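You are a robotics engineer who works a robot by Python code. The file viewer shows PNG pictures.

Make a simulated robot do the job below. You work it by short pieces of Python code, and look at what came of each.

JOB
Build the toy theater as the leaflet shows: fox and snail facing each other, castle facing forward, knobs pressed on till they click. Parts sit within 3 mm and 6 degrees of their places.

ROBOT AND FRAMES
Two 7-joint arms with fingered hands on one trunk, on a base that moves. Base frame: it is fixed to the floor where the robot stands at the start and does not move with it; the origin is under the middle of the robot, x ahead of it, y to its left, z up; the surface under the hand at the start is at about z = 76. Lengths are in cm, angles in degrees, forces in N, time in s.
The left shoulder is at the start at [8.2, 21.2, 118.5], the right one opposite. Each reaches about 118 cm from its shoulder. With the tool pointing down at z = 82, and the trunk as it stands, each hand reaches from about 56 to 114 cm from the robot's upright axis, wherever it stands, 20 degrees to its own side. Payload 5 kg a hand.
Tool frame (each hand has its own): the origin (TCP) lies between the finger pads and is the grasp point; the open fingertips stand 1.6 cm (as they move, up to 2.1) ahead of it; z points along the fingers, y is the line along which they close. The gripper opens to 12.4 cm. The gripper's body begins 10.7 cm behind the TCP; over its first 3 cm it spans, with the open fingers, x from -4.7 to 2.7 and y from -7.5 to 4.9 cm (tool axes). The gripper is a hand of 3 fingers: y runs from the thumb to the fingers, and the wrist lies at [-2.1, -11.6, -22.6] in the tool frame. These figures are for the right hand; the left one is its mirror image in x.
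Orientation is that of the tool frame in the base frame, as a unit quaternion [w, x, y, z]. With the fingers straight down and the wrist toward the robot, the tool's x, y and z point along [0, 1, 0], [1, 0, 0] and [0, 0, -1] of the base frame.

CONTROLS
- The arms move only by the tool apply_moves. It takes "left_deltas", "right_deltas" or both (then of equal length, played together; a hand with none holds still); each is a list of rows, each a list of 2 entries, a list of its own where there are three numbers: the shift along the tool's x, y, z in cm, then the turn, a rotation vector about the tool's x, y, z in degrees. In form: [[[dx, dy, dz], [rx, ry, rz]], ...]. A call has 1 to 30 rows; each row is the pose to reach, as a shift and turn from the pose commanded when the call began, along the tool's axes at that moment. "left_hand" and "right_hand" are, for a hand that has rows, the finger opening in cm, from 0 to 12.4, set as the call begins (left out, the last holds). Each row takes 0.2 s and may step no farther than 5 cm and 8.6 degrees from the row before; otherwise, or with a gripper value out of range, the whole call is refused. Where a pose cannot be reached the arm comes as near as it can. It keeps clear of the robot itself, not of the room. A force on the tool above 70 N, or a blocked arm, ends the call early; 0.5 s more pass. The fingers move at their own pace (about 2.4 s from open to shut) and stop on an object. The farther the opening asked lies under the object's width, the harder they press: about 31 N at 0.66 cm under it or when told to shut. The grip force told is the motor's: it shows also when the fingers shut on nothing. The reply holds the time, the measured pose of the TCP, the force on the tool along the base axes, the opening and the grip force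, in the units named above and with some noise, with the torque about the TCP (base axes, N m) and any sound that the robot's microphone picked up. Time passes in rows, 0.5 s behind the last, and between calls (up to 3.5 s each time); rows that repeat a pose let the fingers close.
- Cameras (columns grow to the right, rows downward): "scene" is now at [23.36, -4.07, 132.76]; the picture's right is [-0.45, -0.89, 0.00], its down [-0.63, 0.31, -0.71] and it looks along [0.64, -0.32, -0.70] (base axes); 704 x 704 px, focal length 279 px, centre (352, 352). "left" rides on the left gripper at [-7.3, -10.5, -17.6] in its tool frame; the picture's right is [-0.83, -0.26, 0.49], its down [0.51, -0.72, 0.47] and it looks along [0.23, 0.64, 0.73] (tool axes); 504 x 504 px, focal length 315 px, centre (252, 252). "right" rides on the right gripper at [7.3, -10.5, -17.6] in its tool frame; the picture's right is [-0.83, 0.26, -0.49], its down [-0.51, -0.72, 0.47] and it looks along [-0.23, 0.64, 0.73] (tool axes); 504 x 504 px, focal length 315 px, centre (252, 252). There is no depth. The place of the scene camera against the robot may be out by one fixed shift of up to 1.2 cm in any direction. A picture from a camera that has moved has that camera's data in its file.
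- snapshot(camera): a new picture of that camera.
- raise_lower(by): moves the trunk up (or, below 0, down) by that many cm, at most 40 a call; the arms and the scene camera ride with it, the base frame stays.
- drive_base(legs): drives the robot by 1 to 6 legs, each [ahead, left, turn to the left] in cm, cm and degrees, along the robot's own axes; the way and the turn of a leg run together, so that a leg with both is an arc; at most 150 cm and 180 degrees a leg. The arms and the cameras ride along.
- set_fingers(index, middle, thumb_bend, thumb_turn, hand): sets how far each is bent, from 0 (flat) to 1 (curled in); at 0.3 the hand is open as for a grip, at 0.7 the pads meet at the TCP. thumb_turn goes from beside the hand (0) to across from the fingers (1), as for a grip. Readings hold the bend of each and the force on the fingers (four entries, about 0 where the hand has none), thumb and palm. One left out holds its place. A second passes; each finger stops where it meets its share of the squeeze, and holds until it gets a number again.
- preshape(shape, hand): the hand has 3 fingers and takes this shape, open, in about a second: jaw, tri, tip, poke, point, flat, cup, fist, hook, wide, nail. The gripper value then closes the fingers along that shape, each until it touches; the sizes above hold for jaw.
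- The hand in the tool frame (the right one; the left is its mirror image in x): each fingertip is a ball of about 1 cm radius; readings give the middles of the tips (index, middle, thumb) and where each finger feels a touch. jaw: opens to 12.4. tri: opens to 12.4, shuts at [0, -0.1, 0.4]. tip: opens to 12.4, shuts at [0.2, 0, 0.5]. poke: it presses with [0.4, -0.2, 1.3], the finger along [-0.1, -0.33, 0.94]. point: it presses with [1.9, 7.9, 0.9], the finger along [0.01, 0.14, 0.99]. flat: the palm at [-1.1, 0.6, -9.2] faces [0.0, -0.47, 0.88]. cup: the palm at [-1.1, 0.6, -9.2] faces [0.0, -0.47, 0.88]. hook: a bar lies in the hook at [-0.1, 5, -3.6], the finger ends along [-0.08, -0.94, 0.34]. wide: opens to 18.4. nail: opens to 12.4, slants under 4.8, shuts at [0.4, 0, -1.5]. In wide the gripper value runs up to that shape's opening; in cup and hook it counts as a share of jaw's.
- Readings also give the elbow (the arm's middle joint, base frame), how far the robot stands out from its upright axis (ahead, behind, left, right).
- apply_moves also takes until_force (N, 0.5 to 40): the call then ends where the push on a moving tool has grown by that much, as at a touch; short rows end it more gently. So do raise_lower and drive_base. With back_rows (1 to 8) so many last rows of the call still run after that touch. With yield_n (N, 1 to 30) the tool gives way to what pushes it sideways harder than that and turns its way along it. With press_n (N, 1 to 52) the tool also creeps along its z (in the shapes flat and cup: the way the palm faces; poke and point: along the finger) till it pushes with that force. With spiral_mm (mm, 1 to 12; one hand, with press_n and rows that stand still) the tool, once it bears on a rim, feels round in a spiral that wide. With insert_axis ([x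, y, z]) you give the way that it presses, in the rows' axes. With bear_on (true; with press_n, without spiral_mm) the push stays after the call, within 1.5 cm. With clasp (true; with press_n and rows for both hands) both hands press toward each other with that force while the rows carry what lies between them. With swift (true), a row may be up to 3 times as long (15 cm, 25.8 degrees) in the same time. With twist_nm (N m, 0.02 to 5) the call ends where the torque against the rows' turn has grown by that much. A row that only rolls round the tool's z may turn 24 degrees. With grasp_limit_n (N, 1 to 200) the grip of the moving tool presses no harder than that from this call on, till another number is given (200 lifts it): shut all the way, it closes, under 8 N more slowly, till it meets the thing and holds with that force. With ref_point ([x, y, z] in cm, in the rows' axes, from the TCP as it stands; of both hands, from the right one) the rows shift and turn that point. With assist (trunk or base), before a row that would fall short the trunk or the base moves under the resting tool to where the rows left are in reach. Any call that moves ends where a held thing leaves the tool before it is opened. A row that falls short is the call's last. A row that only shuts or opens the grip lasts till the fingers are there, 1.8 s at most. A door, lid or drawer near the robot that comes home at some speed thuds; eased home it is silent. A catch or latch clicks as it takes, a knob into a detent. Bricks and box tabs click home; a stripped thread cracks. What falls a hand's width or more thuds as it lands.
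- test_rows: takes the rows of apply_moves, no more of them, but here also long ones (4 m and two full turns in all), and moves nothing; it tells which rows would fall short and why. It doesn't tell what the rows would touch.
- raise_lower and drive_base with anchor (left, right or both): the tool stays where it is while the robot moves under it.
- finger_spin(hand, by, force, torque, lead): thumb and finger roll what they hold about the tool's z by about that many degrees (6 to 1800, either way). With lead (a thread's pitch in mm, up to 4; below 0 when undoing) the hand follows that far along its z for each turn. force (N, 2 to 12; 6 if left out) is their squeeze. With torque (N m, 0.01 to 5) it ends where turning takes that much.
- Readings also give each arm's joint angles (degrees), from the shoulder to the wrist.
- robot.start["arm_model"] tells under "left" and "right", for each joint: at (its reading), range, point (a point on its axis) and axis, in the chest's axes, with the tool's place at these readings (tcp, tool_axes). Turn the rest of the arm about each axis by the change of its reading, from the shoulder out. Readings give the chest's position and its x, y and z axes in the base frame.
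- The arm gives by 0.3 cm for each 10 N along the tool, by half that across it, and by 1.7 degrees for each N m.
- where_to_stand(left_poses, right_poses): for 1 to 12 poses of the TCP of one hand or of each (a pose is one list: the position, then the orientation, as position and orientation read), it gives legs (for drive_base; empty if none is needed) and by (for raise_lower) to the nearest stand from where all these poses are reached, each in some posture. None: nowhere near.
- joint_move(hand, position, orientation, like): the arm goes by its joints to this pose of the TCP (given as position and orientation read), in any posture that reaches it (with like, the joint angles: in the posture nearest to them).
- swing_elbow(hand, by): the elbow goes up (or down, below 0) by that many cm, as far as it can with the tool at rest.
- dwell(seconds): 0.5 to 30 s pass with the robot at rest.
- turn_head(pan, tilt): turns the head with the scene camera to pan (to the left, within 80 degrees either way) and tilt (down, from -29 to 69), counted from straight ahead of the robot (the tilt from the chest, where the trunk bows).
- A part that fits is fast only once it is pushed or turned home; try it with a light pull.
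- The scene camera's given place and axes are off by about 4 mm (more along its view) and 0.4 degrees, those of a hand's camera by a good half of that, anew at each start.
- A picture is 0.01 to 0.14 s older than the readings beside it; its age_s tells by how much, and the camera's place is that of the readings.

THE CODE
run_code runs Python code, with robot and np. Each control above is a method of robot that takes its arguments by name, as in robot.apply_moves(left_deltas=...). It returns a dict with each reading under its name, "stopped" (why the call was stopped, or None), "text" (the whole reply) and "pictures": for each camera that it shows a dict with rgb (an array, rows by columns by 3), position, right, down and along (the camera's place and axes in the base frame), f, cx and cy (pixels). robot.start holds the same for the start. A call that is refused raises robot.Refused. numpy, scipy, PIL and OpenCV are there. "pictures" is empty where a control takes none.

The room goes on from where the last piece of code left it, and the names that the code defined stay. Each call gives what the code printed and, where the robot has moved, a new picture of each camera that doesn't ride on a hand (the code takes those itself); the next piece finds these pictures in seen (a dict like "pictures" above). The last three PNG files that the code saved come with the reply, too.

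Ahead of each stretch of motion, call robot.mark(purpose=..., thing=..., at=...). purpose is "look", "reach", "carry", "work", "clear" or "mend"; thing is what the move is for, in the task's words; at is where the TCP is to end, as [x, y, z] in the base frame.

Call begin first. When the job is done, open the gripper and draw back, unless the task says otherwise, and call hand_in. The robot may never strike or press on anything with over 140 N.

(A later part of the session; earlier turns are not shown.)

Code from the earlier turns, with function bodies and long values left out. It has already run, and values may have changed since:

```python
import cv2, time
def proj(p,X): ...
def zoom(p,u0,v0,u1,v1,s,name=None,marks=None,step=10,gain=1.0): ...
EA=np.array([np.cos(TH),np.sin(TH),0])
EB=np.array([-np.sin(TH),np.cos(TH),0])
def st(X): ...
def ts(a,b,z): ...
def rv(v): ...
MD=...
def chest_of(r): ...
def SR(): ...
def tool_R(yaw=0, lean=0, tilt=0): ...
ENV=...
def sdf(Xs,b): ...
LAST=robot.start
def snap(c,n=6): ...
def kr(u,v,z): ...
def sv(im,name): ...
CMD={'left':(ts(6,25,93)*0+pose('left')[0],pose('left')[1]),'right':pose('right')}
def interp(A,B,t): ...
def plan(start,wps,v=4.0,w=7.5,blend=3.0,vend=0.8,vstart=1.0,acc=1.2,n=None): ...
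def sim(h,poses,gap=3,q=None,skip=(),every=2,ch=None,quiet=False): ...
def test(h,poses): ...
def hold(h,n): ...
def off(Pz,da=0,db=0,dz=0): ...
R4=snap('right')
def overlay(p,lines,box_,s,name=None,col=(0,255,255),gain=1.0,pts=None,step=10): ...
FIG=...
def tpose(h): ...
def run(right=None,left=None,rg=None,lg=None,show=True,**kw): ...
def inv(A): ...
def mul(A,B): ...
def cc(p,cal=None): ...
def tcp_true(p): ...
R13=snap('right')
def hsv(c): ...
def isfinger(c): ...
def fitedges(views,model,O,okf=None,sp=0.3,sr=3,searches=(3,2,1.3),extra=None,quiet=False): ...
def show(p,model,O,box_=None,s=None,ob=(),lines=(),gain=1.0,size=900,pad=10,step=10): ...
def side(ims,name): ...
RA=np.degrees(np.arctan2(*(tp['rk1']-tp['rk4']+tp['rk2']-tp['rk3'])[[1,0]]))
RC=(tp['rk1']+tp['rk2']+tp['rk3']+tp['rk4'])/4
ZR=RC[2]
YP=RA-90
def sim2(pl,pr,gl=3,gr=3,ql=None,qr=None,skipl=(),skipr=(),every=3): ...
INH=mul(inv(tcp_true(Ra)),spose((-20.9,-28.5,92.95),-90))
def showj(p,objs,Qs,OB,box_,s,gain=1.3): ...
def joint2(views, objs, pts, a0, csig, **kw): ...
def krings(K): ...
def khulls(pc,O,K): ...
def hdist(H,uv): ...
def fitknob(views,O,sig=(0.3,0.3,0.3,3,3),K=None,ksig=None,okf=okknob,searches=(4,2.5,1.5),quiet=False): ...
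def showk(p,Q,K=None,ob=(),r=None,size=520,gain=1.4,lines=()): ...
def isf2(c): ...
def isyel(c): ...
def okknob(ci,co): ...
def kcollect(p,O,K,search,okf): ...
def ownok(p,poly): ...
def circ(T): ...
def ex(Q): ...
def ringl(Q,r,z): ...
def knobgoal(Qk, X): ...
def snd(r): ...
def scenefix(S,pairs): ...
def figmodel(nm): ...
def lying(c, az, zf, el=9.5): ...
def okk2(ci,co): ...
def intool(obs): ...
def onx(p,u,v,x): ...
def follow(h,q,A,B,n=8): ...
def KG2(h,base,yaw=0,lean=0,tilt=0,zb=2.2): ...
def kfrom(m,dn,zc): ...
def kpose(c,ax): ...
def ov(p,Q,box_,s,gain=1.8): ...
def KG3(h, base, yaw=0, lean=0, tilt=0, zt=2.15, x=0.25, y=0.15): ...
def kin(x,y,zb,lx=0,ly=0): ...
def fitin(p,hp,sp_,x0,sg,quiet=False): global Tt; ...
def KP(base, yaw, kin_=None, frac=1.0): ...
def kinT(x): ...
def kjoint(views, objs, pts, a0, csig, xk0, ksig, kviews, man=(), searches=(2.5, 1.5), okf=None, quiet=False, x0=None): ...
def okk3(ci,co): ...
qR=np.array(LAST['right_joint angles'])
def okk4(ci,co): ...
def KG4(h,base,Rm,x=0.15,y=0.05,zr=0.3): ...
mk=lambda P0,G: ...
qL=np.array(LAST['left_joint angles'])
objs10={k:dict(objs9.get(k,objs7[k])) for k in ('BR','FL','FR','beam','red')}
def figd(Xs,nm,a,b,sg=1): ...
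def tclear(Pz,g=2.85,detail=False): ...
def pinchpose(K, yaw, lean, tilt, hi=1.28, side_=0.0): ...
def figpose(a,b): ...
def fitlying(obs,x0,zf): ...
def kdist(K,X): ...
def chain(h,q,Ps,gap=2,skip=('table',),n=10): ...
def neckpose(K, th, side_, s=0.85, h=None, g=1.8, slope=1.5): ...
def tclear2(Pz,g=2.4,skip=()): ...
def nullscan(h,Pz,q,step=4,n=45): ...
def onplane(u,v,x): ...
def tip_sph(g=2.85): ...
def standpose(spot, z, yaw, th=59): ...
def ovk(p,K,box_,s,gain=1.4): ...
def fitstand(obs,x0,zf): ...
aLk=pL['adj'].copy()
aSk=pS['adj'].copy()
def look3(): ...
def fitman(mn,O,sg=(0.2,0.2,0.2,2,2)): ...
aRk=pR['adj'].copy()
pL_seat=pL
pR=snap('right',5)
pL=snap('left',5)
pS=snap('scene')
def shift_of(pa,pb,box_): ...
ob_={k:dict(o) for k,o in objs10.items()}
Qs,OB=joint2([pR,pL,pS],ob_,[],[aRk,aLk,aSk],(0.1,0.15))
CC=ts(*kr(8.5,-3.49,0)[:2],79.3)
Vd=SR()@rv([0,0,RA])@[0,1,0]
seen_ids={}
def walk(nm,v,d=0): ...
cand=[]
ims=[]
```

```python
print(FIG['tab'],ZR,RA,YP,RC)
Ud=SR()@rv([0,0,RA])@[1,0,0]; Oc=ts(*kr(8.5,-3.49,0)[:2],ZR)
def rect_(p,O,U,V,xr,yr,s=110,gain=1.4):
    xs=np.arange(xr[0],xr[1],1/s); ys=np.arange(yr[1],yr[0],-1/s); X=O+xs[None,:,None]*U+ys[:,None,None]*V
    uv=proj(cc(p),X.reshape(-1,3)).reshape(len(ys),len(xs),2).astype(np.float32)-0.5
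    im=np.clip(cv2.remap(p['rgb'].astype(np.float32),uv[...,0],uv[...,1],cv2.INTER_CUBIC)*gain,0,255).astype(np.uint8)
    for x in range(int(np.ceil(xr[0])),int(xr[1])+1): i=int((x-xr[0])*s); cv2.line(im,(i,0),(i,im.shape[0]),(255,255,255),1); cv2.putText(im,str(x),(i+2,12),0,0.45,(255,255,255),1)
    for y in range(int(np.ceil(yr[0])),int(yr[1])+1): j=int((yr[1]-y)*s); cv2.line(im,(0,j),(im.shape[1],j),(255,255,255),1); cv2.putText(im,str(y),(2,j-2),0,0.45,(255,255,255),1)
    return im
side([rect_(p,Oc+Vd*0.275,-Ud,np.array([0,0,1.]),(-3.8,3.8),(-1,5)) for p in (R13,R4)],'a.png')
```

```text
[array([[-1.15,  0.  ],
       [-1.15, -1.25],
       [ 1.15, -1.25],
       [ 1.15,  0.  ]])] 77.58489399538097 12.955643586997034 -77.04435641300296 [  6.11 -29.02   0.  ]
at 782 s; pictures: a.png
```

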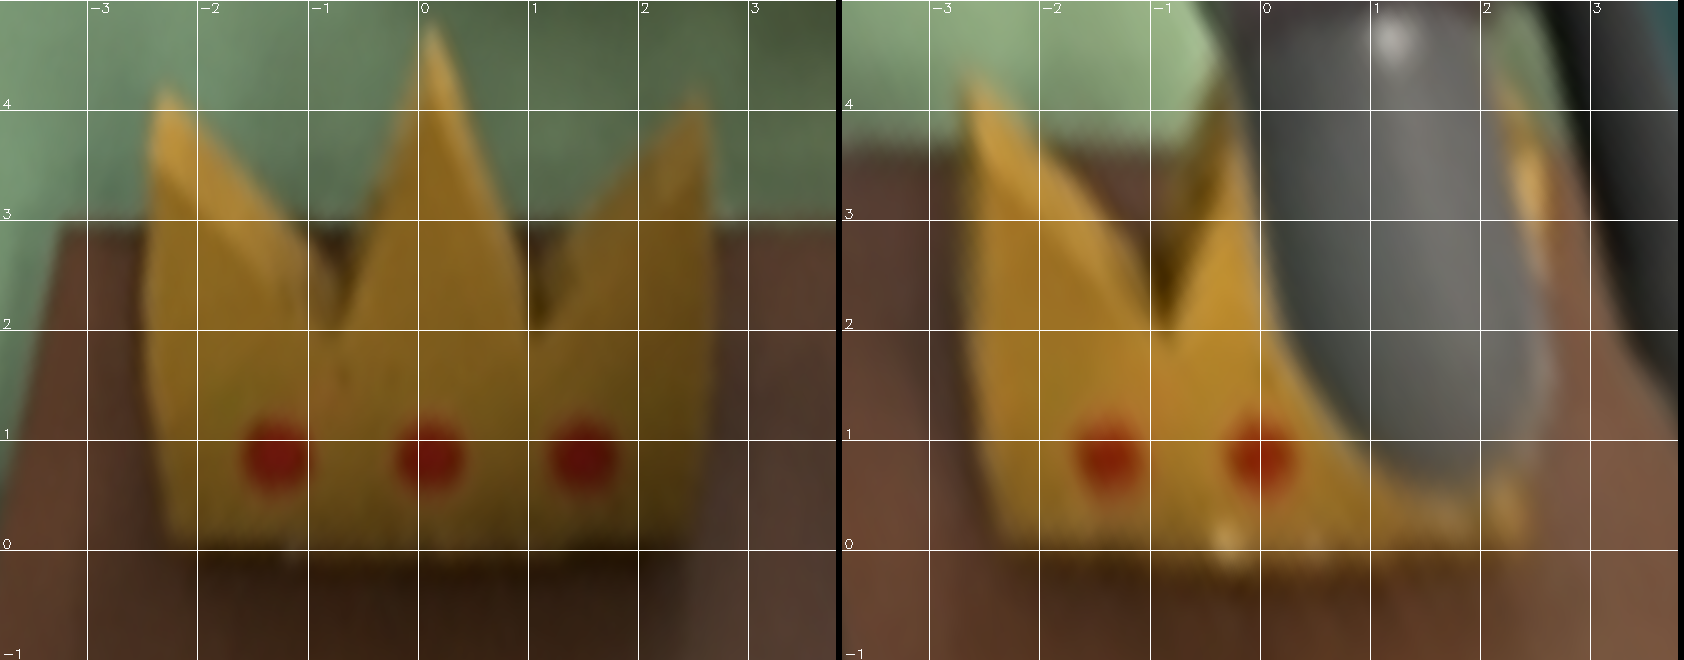

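```python
FIG['crown']=[np.array([(-2.35,0),(2.35,0),(2.55,1.7),(2.45,3.6),(0.92,1.85),(0,4.2),(-0.92,1.85),(-2.45,3.6),(-2.55,1.7)])]
# crown frame: x along width, y = toward the back (away from the dotted face), z up
def CF(X,azfront): 
    f=SR()@np.array([np.cos(np.radians(azfront)),np.sin(np.radians(azfront)),0]); y=-f; z=np.array([0,0,1.]); return (ts(*X),np.stack([np.cross(y,z),y,z],1))
C0=CF((*kr(8.5,-3.49,0)[:2],ZR),RA+90); C1=CF((-8.2,0,97.28),180); C1f=CF((-8.2,0,97.28),0)
def cgrip(h,yaw,lean=0,zc=1.7):
    Rm=tool_R(yaw,lean); s=-1 if h=='right' else 1
    return (C0[0]+[0,0,zc]-Rm@np.array([s*0.3,-0.1,0.4]),Rm)
ch=chest_of(LAST); qR=np.array(LAST['right_joint angles'],float); qL=np.array(LAST['left_joint angles'],float)
def evalc(h,yaw,lean,Cend):
    Gp=cgrip(h,yaw,lean); inh=mul(inv(Gp),C0); Pl=mul(Cend,inv(inh)); q0=qR if h=='right' else qL; A=CMD[h]
    up=(ts(*(st(Gp[0])*[1,1,0]+[0,0,104])),Gp[1])
    mid=interp(up,off(Pl,dz=6),0.5)
    a=chain(h,q0,[A,interp(A,up,0.5),up,Gp],gap=2,skip=('table','frack','crown'))
    b=chain(h,np.array(a[0][-1],float),[Gp,up,mid,off(Pl,dz=6),Pl],gap=0.6,skip=('table','frack','crown','redk','redb','pros'))
    print(h,yaw,lean,'pick',a[0][-1],a[1:],'\n      place',b[0][-1],b[1:])
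print('A'); evalc('right',RA+90,0,C1f)
print('B')
for ln in (0,-20,20): evalc('right',RA+90,ln,C1)
print('C')
for ln in (0,-20,20): evalc('right',RA-90,ln,C1)
print('D')
for ln in (0,-20,20): evalc('left',RA-90,ln,C1)
```

```text
Traceback (most recent call last):
  File "code409", line 6, in <module>
    C0=CF((*kr(8.5,-3.49,0)[:2],ZR),RA+90); C1=CF((-8.2,0,97.28),180); C1f=CF((-8.2,0,97.28),0)
                                               ~~^^^^^^^^^^^^^^^^^^^^
  File "code409", line 5, in CF
    f=SR()@np.array([np.cos(np.radians(azfront)),np.sin(np.radians(azfront)),0]); y=-f; z=np.array([0,0,1.]); return (ts(*X),np.stack([np.cross(y,z),y,z],1))
                                                                                                                      ~~^^^^
  File "code6", line 30, in ts
    def ts(a,b,z): return C0+EA*a+EB*b+np.array([0,0,z])
                          ~~^~~~~
ValueError: setting an array element with a sequence. The requested array has an inhomogeneous shape after 2 dimensions. The detected shape was (2, 3) + inhomogeneous part.
at 782 s; pictures: none, as the robot has not moved
```

```python
a_,b_=kr(8.5,-3.49,0)[:2]; CRW0=C0; C0=CRW0[0]-EA*a_-EB*b_-np.array([0,0,ZR]); print(C0, st(tpose('right')[0]))
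import types
def names_of(co):
    s=set(co.co_names)
    for c in co.co_consts:
        if isinstance(c,types.CodeType): s|=names_of(c)
    return s
mine={'A','F','V','CC','Vd','Ud','Oc','HP','PP','GP','PIN','KB','K1','K0','G1','H_','Hv','walk','CF','cand','ims','A0','d','r','P_','Rm','pin','man','pts','Kn','Ks','Ku','Kc','Kx','Gk','K','Ki','h','s','v','u','c','a','b','k','x','p','q','q0','ob','mn','bx','bl','nm','uv','px','im','dv','D','Wd','pc','ok','tp','path','wps','mid','yaw','zf','f','i','Q_','Qs','OB','Qk','KO','xk','kb','res1','TOFF','KOFF','ridge','uR','uL','Pin','Pst','KF','K_in','B','x0','r_','v_','C1'}
for k,v in list(globals().items()):
    if isinstance(v,types.FunctionType):
        hit=names_of(v.__code__)&mine
        if hit: print(k,hit)
```

```text
[ 86.21 -30.53   0.  ] [  8.24 -15.13 103.28]
mk {'r_'}
ik {'r_'}
hole_center {'r_'}
bundle {'r_', 'x'}
plan {'r_'}
reloc {'r_', 'x'}
fitpts {'r_', 'x'}
fitedges {'r_', 'x'}
swing {'r_'}
g {'bx'}
reloc2 {'r_', 'x'}
lookp {'ob'}
flat {'r_'}
Rm_ {'A'}
reloc3 {'r_', 'x'}
fitpanel {'r_', 'x'}
lookpanel {'ob'}
vis {'pc', 'v'}
fitbeam {'r_', 'x'}
holec {'r_'}
fitbeam6 {'r_', 'x'}
joint {'r_', 'x'}
kcollect {'r_'}
fitknob {'r_', 'x'}
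ringl {'r_'}
scenefix {'r_', 'x'}
fitin {'r_', 'x'}
kjoint {'r_', 'x'}
fitlying {'x'}
nullscan {'r_'}
onplane {'pc'}
fitstand {'x'}
fitman {'x'}
walk {'walk'}
at 782 s; pictures: none, as the robot has not moved
```

```python
CRW0=CF((*kr(8.5,-3.49,0)[:2],ZR),RA+90); CRW1=CF((-8.2,0,97.28),180); CRW1f=CF((-8.2,0,97.28),0)
def cgrip(h,yaw,lean=0,zc=1.7,O=None):
    O=O or CRW0; Rm=tool_R(yaw,lean); s=-1 if h=='right' else 1
    return (O[0]+[0,0,zc]-Rm@np.array([s*0.3,-0.1,0.4]),Rm)
ch=chest_of(LAST); qR=np.array(LAST['right_joint angles'],float); qL=np.array(LAST['left_joint angles'],float)
def evalc(h,yaw,lean,Cend):
    Gp=cgrip(h,yaw,lean); inh=mul(inv(Gp),CRW0); Pl=mul(Cend,inv(inh)); q0=qR if h=='right' else qL; A=CMD[h]
    up=(ts(*(st(Gp[0])*[1,1,0]+[0,0,104])),Gp[1])
    mid=interp(up,off(Pl,dz=6),0.5)
    a=chain(h,q0,[A,interp(A,up,0.5),up,Gp],gap=2,skip=('table','frack','crown'))
    b=chain(h,np.array(a[0][-1],float),[Gp,up,mid,off(Pl,dz=6),Pl],gap=0.6,skip=('table','frack','crown','redk','redb','pros'))
    print(h,round(yaw),lean,'pick',a[0][-1],a[1:],'\n      place',b[0][-1],b[1:])
print('A'); evalc('right',RA+90,0,CRW1f)
print('B')
for ln in (0,-20,20): evalc('right',RA+90,ln,CRW1)
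print('C')
for ln in (0,-20,20): evalc('right',RA-90,ln,CRW1)
print('D')
for ln in (0,-20,20): evalc('left',RA-90,ln,CRW1)
print(MD['right']['rng'])
```

```text
A
right 103 0 pick [82, 27, -94, 30, 130, -77, -112] (44, np.float64(0.01), 28, (2.3, 'kBR')) 
      place [106, 32, -112, 125, 42, -78, 104] (37, np.float64(0.01), 17, (2.7, 'wall'))
B
right 103 0 pick [82, 27, -94, 30, 130, -77, -112] (44, np.float64(0.01), 28, (2.3, 'kBR')) 
      place [98, 22, -99, 88, 119, -95, -115] (77, np.float64(0.0), 17, (2.7, 'wall'))
right 103 -20 pick [79, 42, -90, 56, 130, -55, -118] (43, np.float64(0.0), 34, (2.3, 'kBR')) 
      place [94, 31, -94, 92, 123, -86, -129] (55, np.float64(0.0), 26, (4.6, 'kBR'))
right 103 20 pick [80, 28, -80, 43, 115, -93, -93] (45, np.float64(12.0), 1, (-4.8, 'wall')) 
      place [87, -22, -146, 3, 145, -114, -135] (99, np.float64(12.0), 1, (-6.1, 'wall'))
C
right -77 0 pick [93, 28, -118, 67, 61, -78, 131] (34, np.float64(0.01), 22, (1.1, 'kBR')) 
      place [111, 30, -117, 125, 44, -75, 108] (75, np.float64(0.01), 17, (2.6, 'kBR'))
right -77 -20 pick [93, 15, -126, 44, 80, -85, 107] (38, np.float64(0.0), 16, (-1.4, 'wall')) 
      place [118, 15, -124, 119, 56, -84, 105] (84, np.float64(0.0), 16, (-1.4, 'wall'))
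right -77 20 pick [86, 37, -107, 81, 37, -75, 149] (29, np.float64(0.01), 23, (2.3, 'kBR')) 
      place [100, 43, -108, 128, 33, -61, 110] (61, np.float64(0.01), 14, (4.4, 'kBR'))
D
left -77 0 pick [111, -1, -146, 54, -77, 6, -171] (6, np.float64(12.0), 1, (-8.1, 'wall')) 
      place [103, 34, -109, 125, -139, 80, -78] (8, np.float64(12.0), 1, (-7.2, 'wall'))
left -77 -20 pick [107, 21, -130, 61, -78, 23, -171] (23, np.float64(12.0), 1, (-6.6, 'wall')) 
      place [68, 44, -72, 128, -148, 74, -93] (26, np.float64(12.0), 1, (-5.8, 'wall'))
left -77 20 pick [104, -21, -146, 49, -77, -2, -171] (0, np.float64(12.0), 1, (1.6, 'wall')) 
      place [129, 7, -136, 119, -119, 72, -67] (0, np.float64(12.0), 1, (1.8, 'wall'))
[[ -66.  170.]
 [ -23.  147.]
 [-147.  147.]
 [   2.  144.]
 [-164.  164.]
 [-115.  115.]
 [-172.  172.]]
at 782 s; pictures: none, as the robot has not moved
```

```python
LN=-6
Gc=cgrip('right',RA+90,LN); inh=mul(inv(Gc),CRW0); Plc=mul(CRW1,inv(inh))
A=CMD['right']; Hc=off(Gc,0,0,5.5)
wps=[(ts(11,-25,102),interp(A,Gc,0.55)[1]),off(Gc,-0.5,0,11),Hc]
P_=plan(A,wps,v=3.2,blend=[6,3,1],vstart=0.8,vend=0.6,acc=0.9)
q=sim('right',P_,gap=3.6,every=2)
print(chain('right',q,[Hc,Gc],gap=3,skip=('table','crown','frack')))
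test('right',P_+[Gc])
# check the wall: table's back edge and wall foot in the right camera
for a_w in (25.5,26.5,27.5): print(a_w,proj(cc(pR),np.array([ts(a_w,b,75.82) for b in (-10,0,20)])).round(0).tolist())
sv(overlay(pR,[[ts(a_w,-30,z),ts(a_w,60,z)] for a_w,z in ((26.5,75.82),)],(150,0,400,504),2),'a.png')
```

```text
0 [  8.56 -16.28 103.13] [ 105.   48. -105.   91.  112.  -44.  -35.] 0.0 [(2.1, 'kBR'), (15.6, 'wall')]
    2 [  9.89 -21.   102.47] [ 102.   49. -100.   84.  119.  -52.  -55.] 0.0 [(3.5, 'kBR'), (13.1, 'wall')]
    4 [ 11.69 -25.94  99.32] [ 97.  47. -97.  74. 125. -61. -76.] 0.0 [(6.2, 'kBR'), (9.9, 'wall')]
    6 [ 13.32 -28.84  94.06] [ 92.  44. -95.  63. 127. -67. -92.] 0.0 [(8.5, 'wall'), (7.3, 'wall')]
    8 [ 14.42 -30.42  89.19] [  89.   40.  -94.   54.  128.  -70. -103.] 0.0 [(6.1, 'crown'), (5.7, 'wall')]
    10 [ 14.75 -30.49  85.99] [  86.   37.  -94.   50.  129.  -70. -106.] 0.0 [(3.3, 'crown'), (5.3, 'wall')]
    11 [ 14.82 -30.49  85.15] [  86.   37.  -94.   48.  129.  -70. -107.] 0.0 [(2.6, 'crown'), (5.2, 'wall')]
sim right 12 rows hand (2.0, 'kBR', 1) arm (5.2, 'wall', 11) err 0.0 margin 35 q [  86.   37.  -94.   48.  129.  -70. -107.]
([[82, 33, -93, 41, 130, -70, -112]], 69, np.float64(0.01), 34, (5.1, 'wall'))
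test: every row is in reach
25.5 [[257.0, 348.0], [250.0, 292.0], [239.0, 205.0]]
26.5 [[262.0, 348.0], [255.0, 293.0], [243.0, 206.0]]
27.5 [[267.0, 348.0], [259.0, 293.0], [247.0, 207.0]]
at 782 s; pictures: scene, a.png
```

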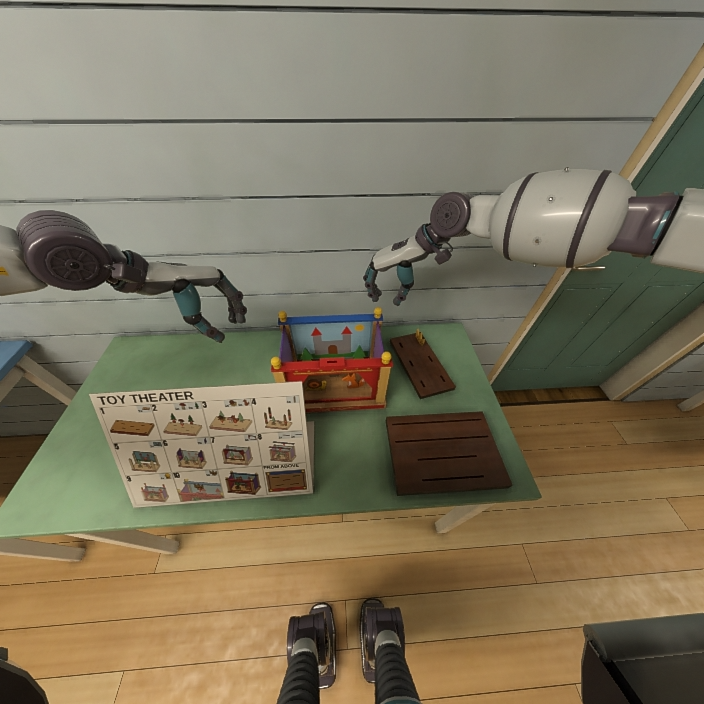

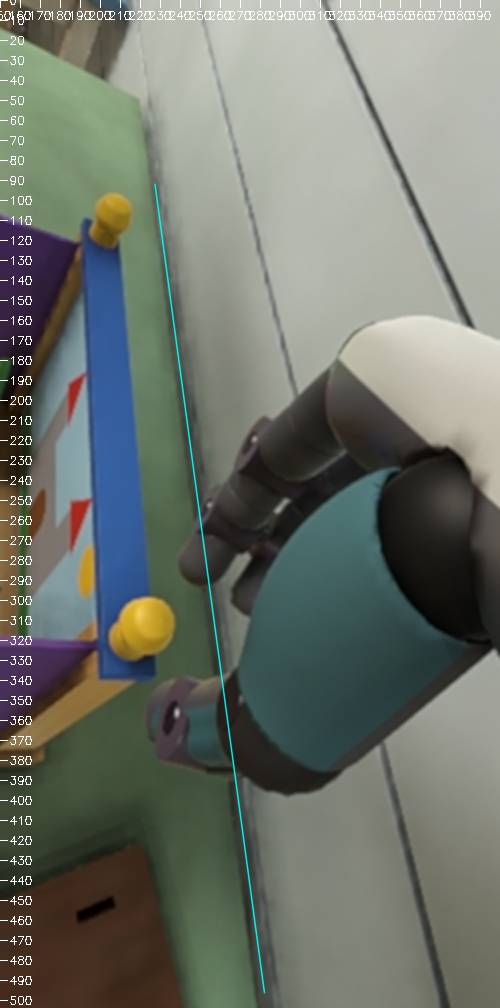

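```python
robot.mark(purpose='reach',thing='crown',at=[float(x) for x in Gc[0]])
r=run(right=P_,rg=3.0,grasp_limit_n=10)
pR=snap('right',5); pS=snap('scene'); pC1=pR
MC=figmodel('crown')
side([show(pR,MC[:1],CRW0,gain=1.4,pad=25,size=900),cv2.resize(pR['rgb'],None,fx=1.7,fy=1.7,interpolation=cv2.INTER_CUBIC)],'a.png')
```

```text
right at [ 14.73 -30.32  85.13] err [-0.1   0.17 -0.02] rot [-0.13  0.08 -0.14]
t 784.4 stopped: None
  right F [ 0.63 -1.07  0.5 ] T [ 0.    0.02 -0.01] gap 3.06 grip 0.0 [0.0, 0.0, 0.1, 0.0, 0.0, 0.0] tips [[0.81, 2.51, 0.56], [-1.62, 2.53, 0.44], [0.01, -2.58, 0.38]] touch None
     q [85.3, 36.7, -93.1, 48.6, 128.1, -69.9, -106.2] [(2.5, 'crown'), (5.4, 'wall')]
at 784 s; pictures: scene, a.png
```

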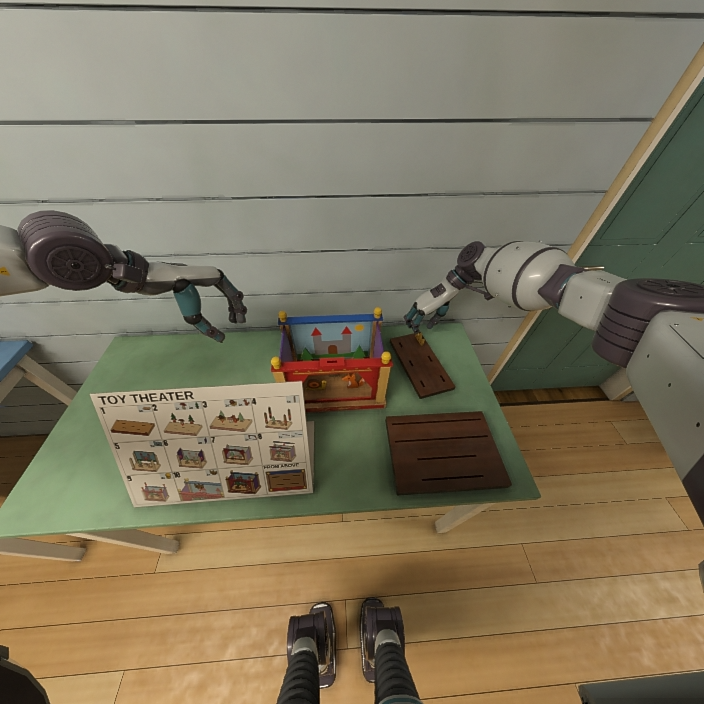

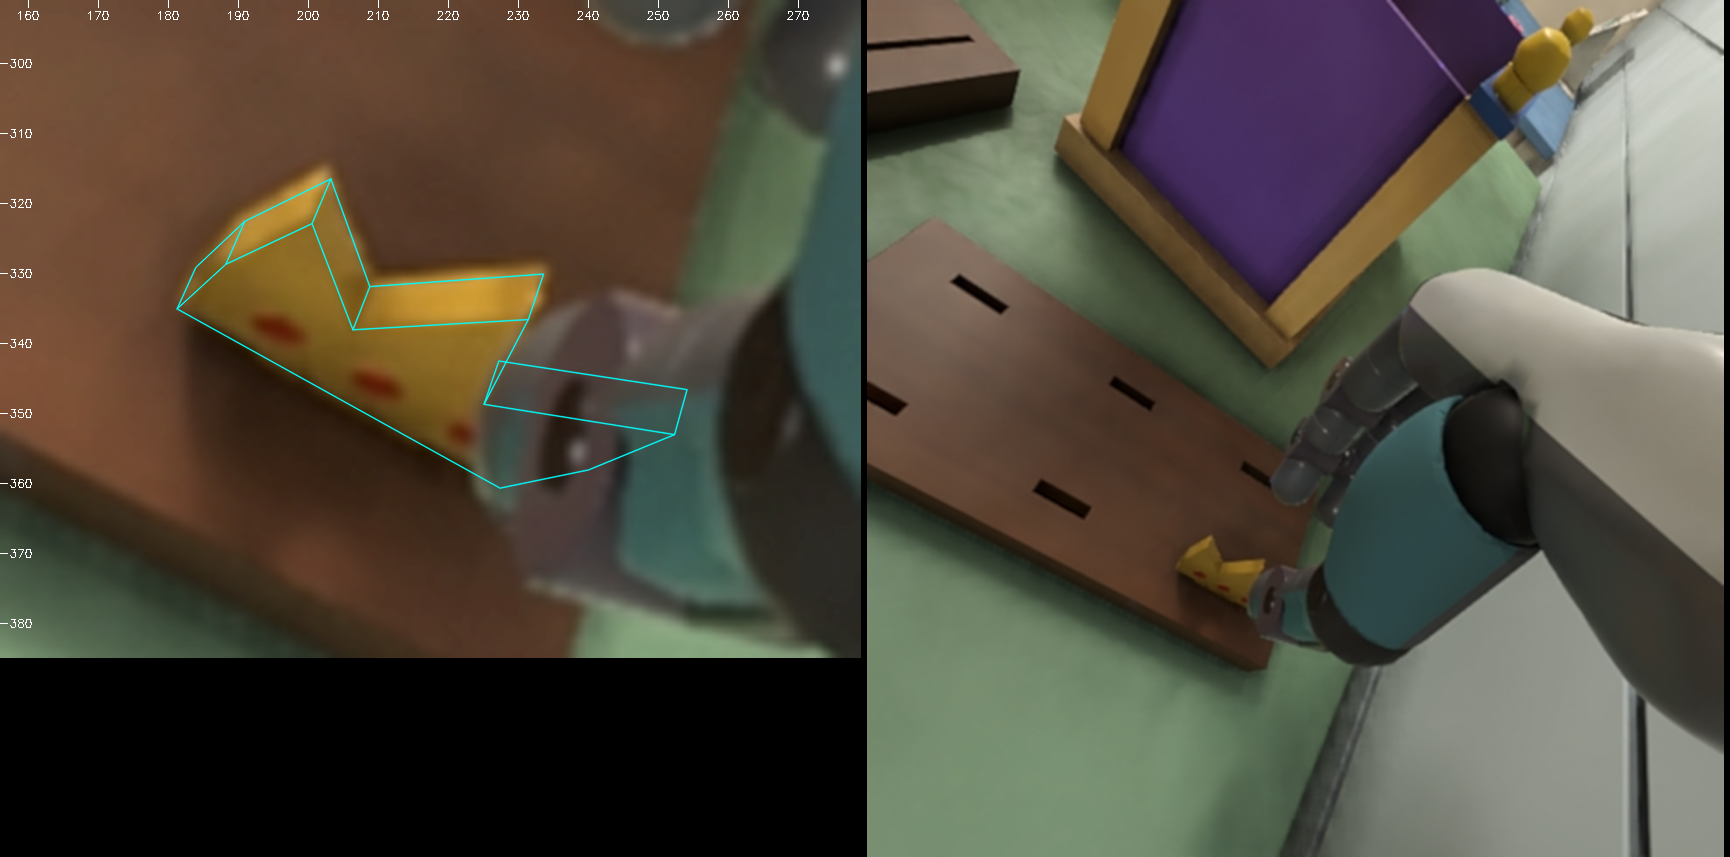

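```python
def okcrown(ci,co):
    h,s,v=hsv(ci); ho,so_,vo=hsv(co); return 30<h<56 and s>0.6 and v>0.25 and not isfinger(co) and not (32<ho<56 and so_>0.62)
def wexp(Q): return np.r_[(Q[0][2]-(ZR+0.05))/0.08, (CRW0[1].T@Q[1])[2,0]/0.005,(CRW0[1].T@Q[1])[2,1]/0.03,(CRW0[1].T@Q[1])[1,0]/0.02]
Qc,ob=fitedges([pR],MC[:1],CRW0,okf=okcrown,sp=0.3,sr=2,extra=wexp)
print(st(Qc[0]),st(CRW0[0]),mul(inv(CRW0),Qc))
side([show(pR,MC[:1],Qc,ob=ob,gain=1.4,pad=15,size=900),rect_(pR,Qc[0]+Qc[1]@[0,0.275,0],-Qc[1][:,0],Qc[1][:,2],(-3.8,3.8),(-1,5),s=100)],'a.png')
```

```text
fit n [30] rms px 0.27 moved [ 0.07  0.04  0.09  1.21 -0.01 -0.8 ] sd [0.03 0.03 0.07 0.37 0.26 0.48]
[ 15.12 -30.56  77.68] [ 15.18 -30.51  77.58] (array([0.07, 0.04, 0.09]), array([[ 1.  ,  0.01, -0.  ],
       [-0.01,  1.  , -0.02],
       [ 0.  ,  0.02,  1.  ]]))
at 784 s; pictures: a.png
```

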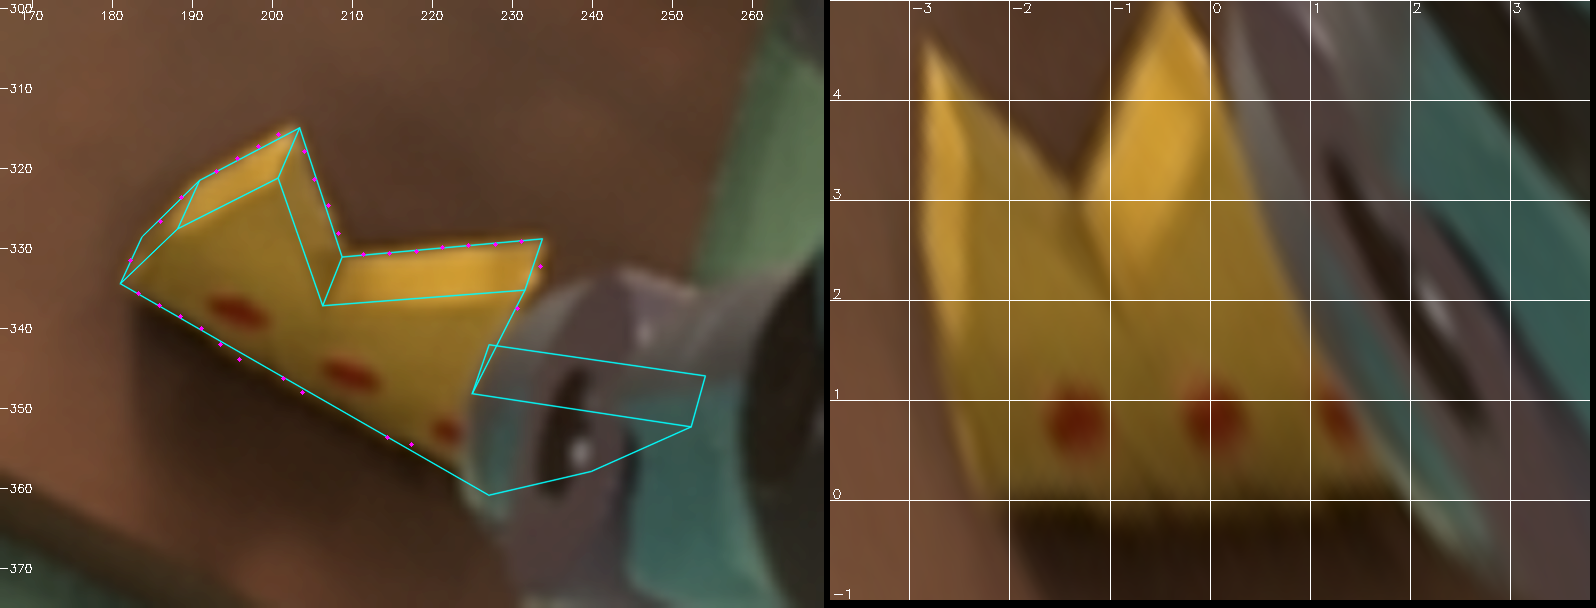

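```python
Gc=cgrip('right',RA+90,LN,zc=1.68,O=(Qc[0],CRW0[1]))
A=CMD['right']
robot.mark(purpose='reach',thing='crown',at=[float(x) for x in Gc[0]])
r=run(right=plan(A,[off(Gc,dz=3),Gc],v=1.3,vstart=0.6,vend=0.2,acc=0.35,blend=1),until_force=2.5)
pR=snap('right',5)
print('crown in tool',mul(inv(tpose('right')),Qc)[0],'wanted',mul(inv(Gc),Qc)[0])
sv(show(pR,MC[:1],Qc,gain=1.4,pad=25,size=900),'a.png')
```

```text
right at [ 14.84 -30.87  79.79] err [ 0.07 -0.33  0.06] rot [-0.1  -0.06  0.32]
t 787.2 stopped: None
  right F [-0.03  0.1  -0.9 ] T [-0.02  0.   -0.01] gap 3.06 grip 0.1 [0.0, 0.0, 0.1, 0.1, 0.0, 0.0] tips [[0.81, 2.51, 0.56], [-1.62, 2.53, 0.44], [0.01, -2.58, 0.38]] touch None
     q [81.7, 32.7, -92.4, 40.3, 128.9, -70.3, -112.1] [(0.5, 'frack'), (5.1, 'wall')]
crown in tool [-0.12  0.24  2.13] wanted [-0.12 -0.1   2.07]
at 787 s; pictures: scene, a.png
```

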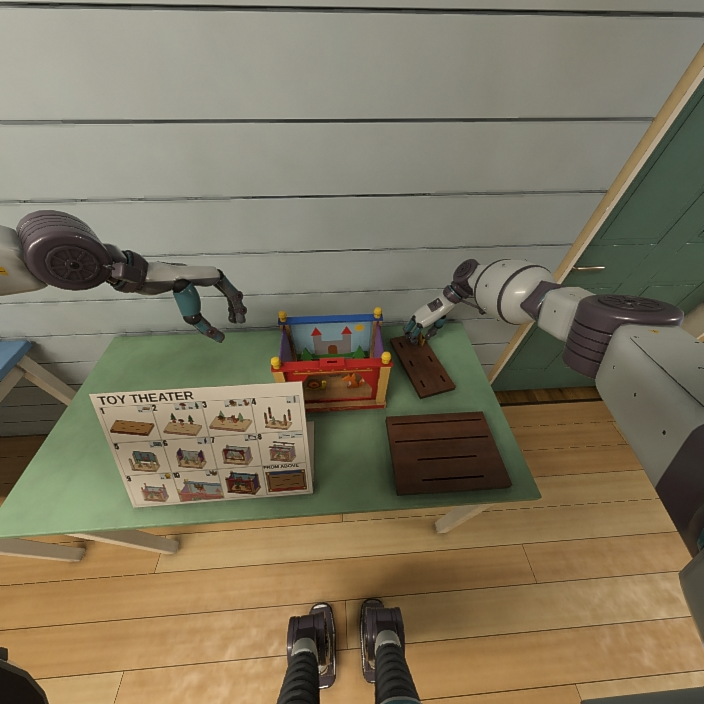

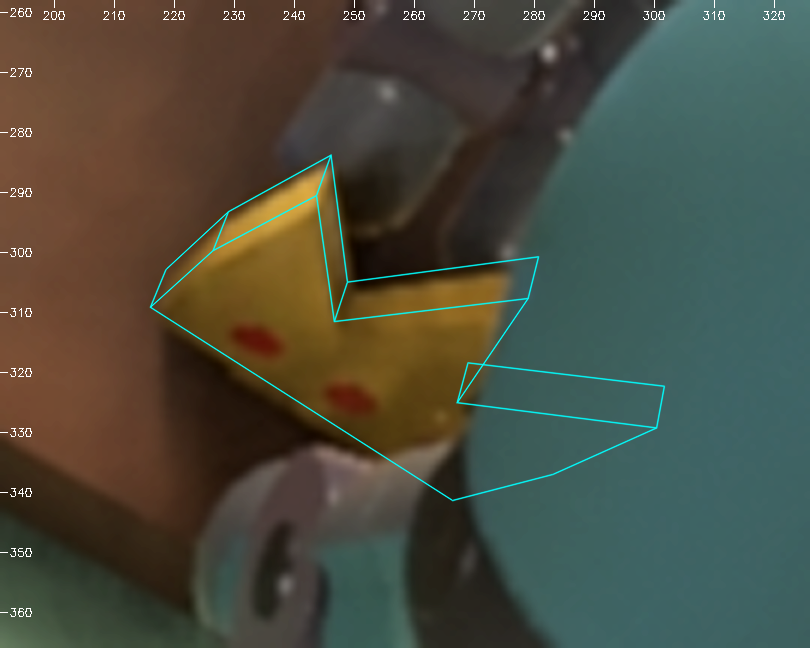

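```python
A=CMD['right']; G2=(A[0]+A[1]@[0,0.13,0],A[1])
r=run(right=[G2]*6,rg=0,grasp_limit_n=10)
pR=snap('right',5); p_grip=pR
Qg,ob=fitedges([pR],MC[:1],Qc,okf=okcrown,sp=0.25,sr=2)
print('crown in tool',mul(inv(tpose('right')),Qg))
sv(show(pR,MC[:1],Qg,ob=ob,gain=1.4,pad=25,size=900),'a.png')
```

```text
right at [ 14.9 -30.5  79.7] err [ 0.1   0.25 -0.09] rot [-0.04  0.09  0.12]
t 788.8 stopped: None
  right F [0.1  0.03 0.25] T [-0.01  0.01  0.03] gap 0.19 grip 9.4 [5.3, 2.4, 0.1, 0.1, 7.5, 0.0] tips [[0.97, 0.9, 0.49], [-1.66, 0.96, 0.5], [0.09, -1.31, 0.31]] touch [[0.84, 0.14, 0.53], [-1.61, 0.31, 0.39], [0.02, -0.46, 0.34]]
     q [81.6, 32.7, -92.3, 40.8, 128.8, -70.0, -111.8] [(-0.4, 'crown'), (5.2, 'wall')]
fit n [9] rms px 0.08 moved [-0.17  0.1  -0.    0.09  0.33  0.25] sd [0.08 0.15 0.21 1.61 1.33 1.93]
crown in tool (array([-0.15, -0.21,  2.05]), array([[ 1.  ,  0.02, -0.1 ],
       [ 0.02, -1.  ,  0.02],
       [-0.1 , -0.02, -0.99]]))
at 789 s; pictures: scene, a.png
```

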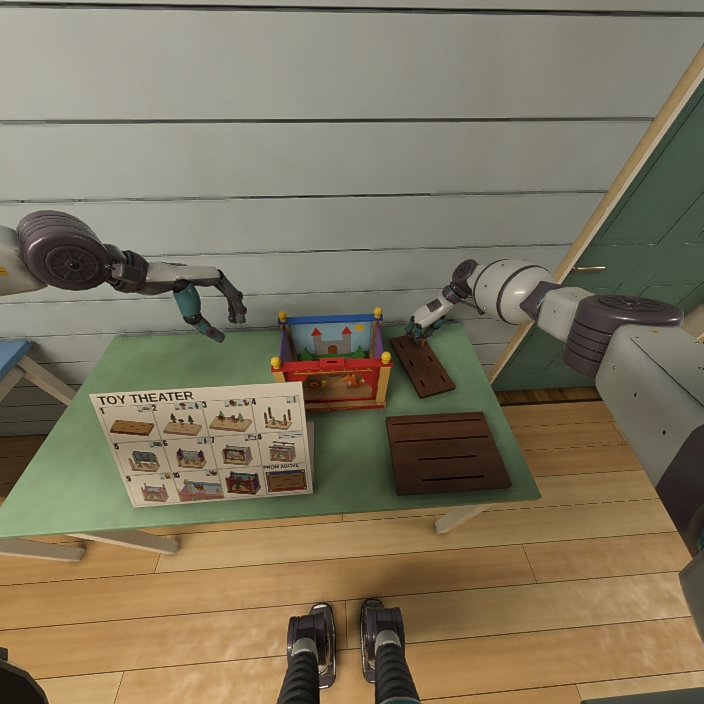

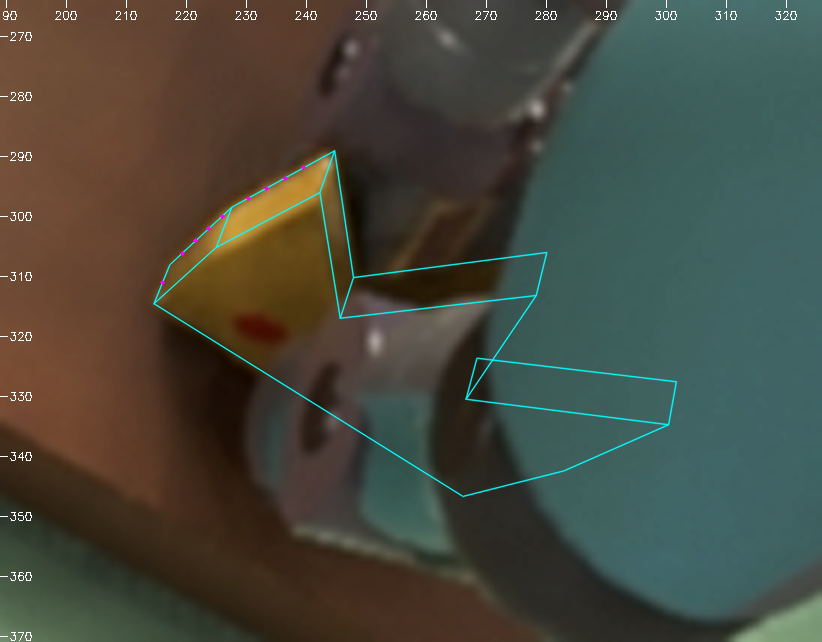

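```python
INH=mul(inv(tpose('right')),(Qg[0],CRW0[1])); INH0=INH
Plc=mul(CRW1,inv(INH)); Hc=off(Plc,0,0,3.4)
A=CMD['right']; L1=off(A,dz=2.0); ch=chest_of(LAST)
wps=[off(A,-1,0,9),(ts(6,-26,103),interp(A,Plc,0.25)[1]),(ts(-6,-13,107.5),interp(A,Plc,0.75)[1]),off(Hc,0,-1,2.5),Hc]
P_=plan(L1,wps,v=3.2,blend=[3,6,6,2.5,1],vstart=0.8,vend=0.5,acc=0.8)
sim2(hold('left',1),P_,gl=3.85,gr=0.6,skipr=('crown',),every=2)
def crown_clear(Pz,inh,skip=('crown','frack','table')):
    O=mul(Pz,inh); X=np.array([[x,0,z] for x,z in ((-2.5,0),(2.5,0),(-1.15,-1.25),(1.15,-1.25),(-2.5,3.6),(2.5,3.6))])@O[1].T+O[0]
    return min((round(float(sdf(st(X),b).min()),1),k) for k,b in ENV.items() if k not in skip)
print([crown_clear(p,INH) for p in P_])
test('right',[L1]+P_)
```

```text
0 L [ -7.  21. 110.] [ 125.   70. -121.  122.  -91.   36. -150.] (8.5, 'leaflet') R [ 15. -31.  83.] [  84.   35.  -93.   45.  128.  -70. -109.] (3.6, 'frack') hh 49.3
2 L [ -7.  21. 110.] [ 125.   70. -121.  122.  -91.   36. -150.] (8.5, 'leaflet') R [ 14. -30.  88.] [  87.   39.  -93.   53.  127.  -70. -104.] (6.0, 'wall') hh 47.4
4 L [ -7.  21. 110.] [ 125.   70. -121.  122.  -91.   36. -150.] (8.5, 'leaflet') R [ 11. -29.  93.] [  91.   43.  -94.   63.  126.  -73. -102.] (7.2, 'wall') hh 44.0
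6 L [ -7.  21. 110.] [ 125.   70. -121.  122.  -91.   36. -150.] (8.5, 'leaflet') R [  8. -27.  99.] [  95.   46.  -94.   71.  126.  -77. -101.] (8.3, 'kBR') hh 40.9
8 L [ -7.  21. 110.] [ 125.   70. -121.  122.  -91.   36. -150.] (8.5, 'leaflet') R [  5. -25. 103.] [  98.   47.  -94.   78.  126.  -82. -102.] (7.7, 'kBR') hh 37.0
10 L [ -7.  21. 110.] [ 125.   70. -121.  122.  -91.   36. -150.] (8.5, 'leaflet') R [  1. -20. 105.] [  99.   45.  -94.   85.  125.  -86. -105.] (8.0, 'kBR') hh 32.8
12 L [ -7.  21. 110.] [ 125.   70. -121.  122.  -91.   36. -150.] (8.5, 'leaflet') R [ -3. -16. 106.] [ 101.   43.  -94.   91.  125.  -90. -109.] (5.9, 'kFR') hh 29.1
14 L [ -7.  21. 110.] [ 125.   70. -121.  122.  -91.   36. -150.] (8.5, 'leaflet') R [ -6. -10. 107.] [ 101.   37.  -94.   94.  124.  -93. -112.] (5.8, 'kFR') hh 24.8
16 L [ -7.  21. 110.] [ 125.   70. -121.  122.  -91.   36. -150.] (8.5, 'leaflet') R [ -8.  -5. 106.] [ 100.   31.  -94.   93.  123.  -95. -115.] (7.1, 'redk') hh 20.3
18 L [ -7.  21. 110.] [ 125.   70. -121.  122.  -91.   36. -150.] (8.5, 'leaflet') R [ -8.  -1. 104.] [ 100.   26.  -95.   91.  122.  -95. -117.] (5.5, 'redk') hh 16.6
20 L [ -7.  21. 110.] [ 125.   70. -121.  122.  -91.   36. -150.] (8.5, 'leaflet') R [ -8.  -0. 103.] [  98.   25.  -95.   90.  121.  -94. -118.] (3.7, 'redk') hh 15.3
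rows 21 min hh 15.3 L (8.5, 'leaflet') R (3.6, 'frack') err 0.0
[(8.9, 'wall'), (9.2, 'wall'), (9.7, 'wall'), (10.8, 'wall'), (12.3, 'wall'), (13.0, 'blue'), (11.6, 'blue'), (10.4, 'blue'), (8.8, 'kBR'), (7.3, 'kBR'), (6.8, 'kBR'), (7.7, 'kFR'), (5.6, 'kFR'), (4.5, 'kFR'), (4.3, 'kFR'), (5.5, 'kFR'), (5.3, 'redk'), (4.8, 'redk'), (3.9, 'redk'), (2.8, 'redk'), (2.1, 'redk')]
test: every row is in reach
at 789 s; pictures: scene
```

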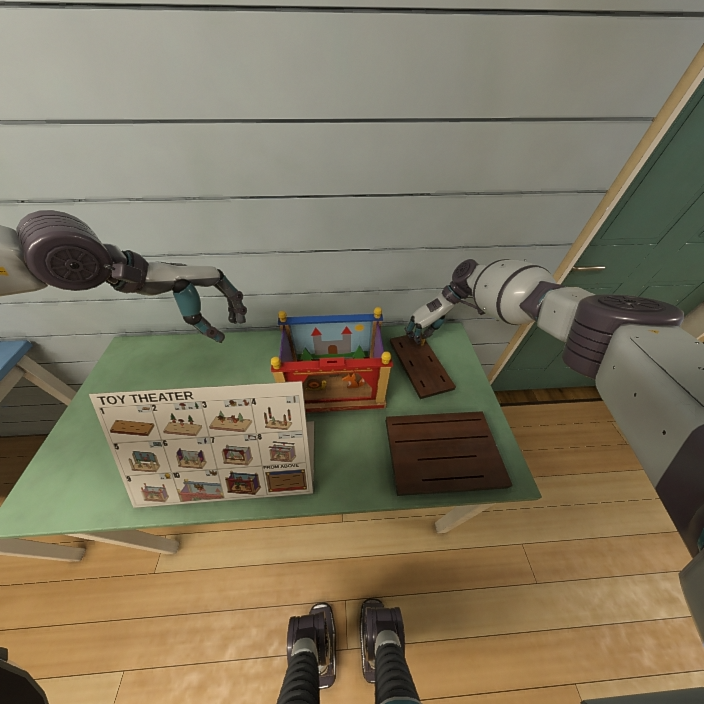

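```python
robot.mark(purpose='carry',thing='crown',at=[float(x) for x in Plc[0]])
r=run(right=[off(A,dz=z) for z in (0.3,0.7,1.1,1.55,2.0)],until_force=6)
tp=r.get('right_touch'); p_lift=snap('right',2)
okk=(not r['stopped']) and tp and all(t is not None for t in tp) and r['right_grasp_force']>6
if okk:
    P_=plan(CMD['right'],wps,v=3.2,blend=[3,6,6,2.5,1],vstart=0.8,vend=0.5,acc=0.8)
    r=run(right=P_)
pR=snap('right',5); pL=snap('left',5); pS=snap('scene')
pR['adj']=aRk.copy(); pL['adj']=aLk.copy(); pS['adj']=aSk.copy()
Qn=mul(tcp_true(pR),INH)
side([show(pR,MC,Qn,gain=1.4,pad=35,size=800),show(pL,MC,Qn,gain=1.4,pad=25,size=800)],'a.png')
side([show(pS,MC,Qn,gain=1.4,pad=15,size=700),pR['rgb'],pL['rgb']],'b.png')
```

```text
right at [ 14.72 -30.7   81.85] err [-0.18 -0.2   0.15] rot [-0.05 -0.09 -0.1 ]
t 790.3 stopped: None
  right F [-0.03  0.82  0.2 ] T [0.   0.   0.04] gap 0.15 grip 10.0 [6.2, 2.7, 0.1, 0.0, 8.9, 0.0] tips [[0.75, 0.79, 0.49], [-1.66, 0.96, 0.5], [0.09, -1.31, 0.31]] touch [[0.82, 0.04, 0.52], [-1.54, 0.21, 0.36], [0.02, -0.44, 0.36]]
     q [82.8, 34.6, -91.9, 44.2, 127.8, -70.1, -109.6] [(-0.3, 'crown'), (5.3, 'wall')]
right at [ -8.08  -0.31 102.63] err [ 0.33  0.06 -0.07] rot [ 0.19  0.19 -0.33]
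t 794.9 stopped: None
  right F [-0.4  -0.43  0.8 ] T [0.   0.02 0.  ] gap 0.15 grip 10.1 [6.1, 2.6, 0.0, 0.0, 8.8, 0.0] tips [[0.75, 0.79, 0.49], [-1.66, 0.96, 0.5], [0.09, -1.31, 0.31]] touch [[0.78, 0.1, 0.5], [-1.63, 0.15, 0.44], [-0.06, -0.48, 0.32]]
     q [98.3, 25.2, -95.4, 90.0, 121.4, -94.1, -117.9] [(3.6, 'redk'), (18.0, 'wall')]
at 795 s; pictures: scene, a.png, b.png
```

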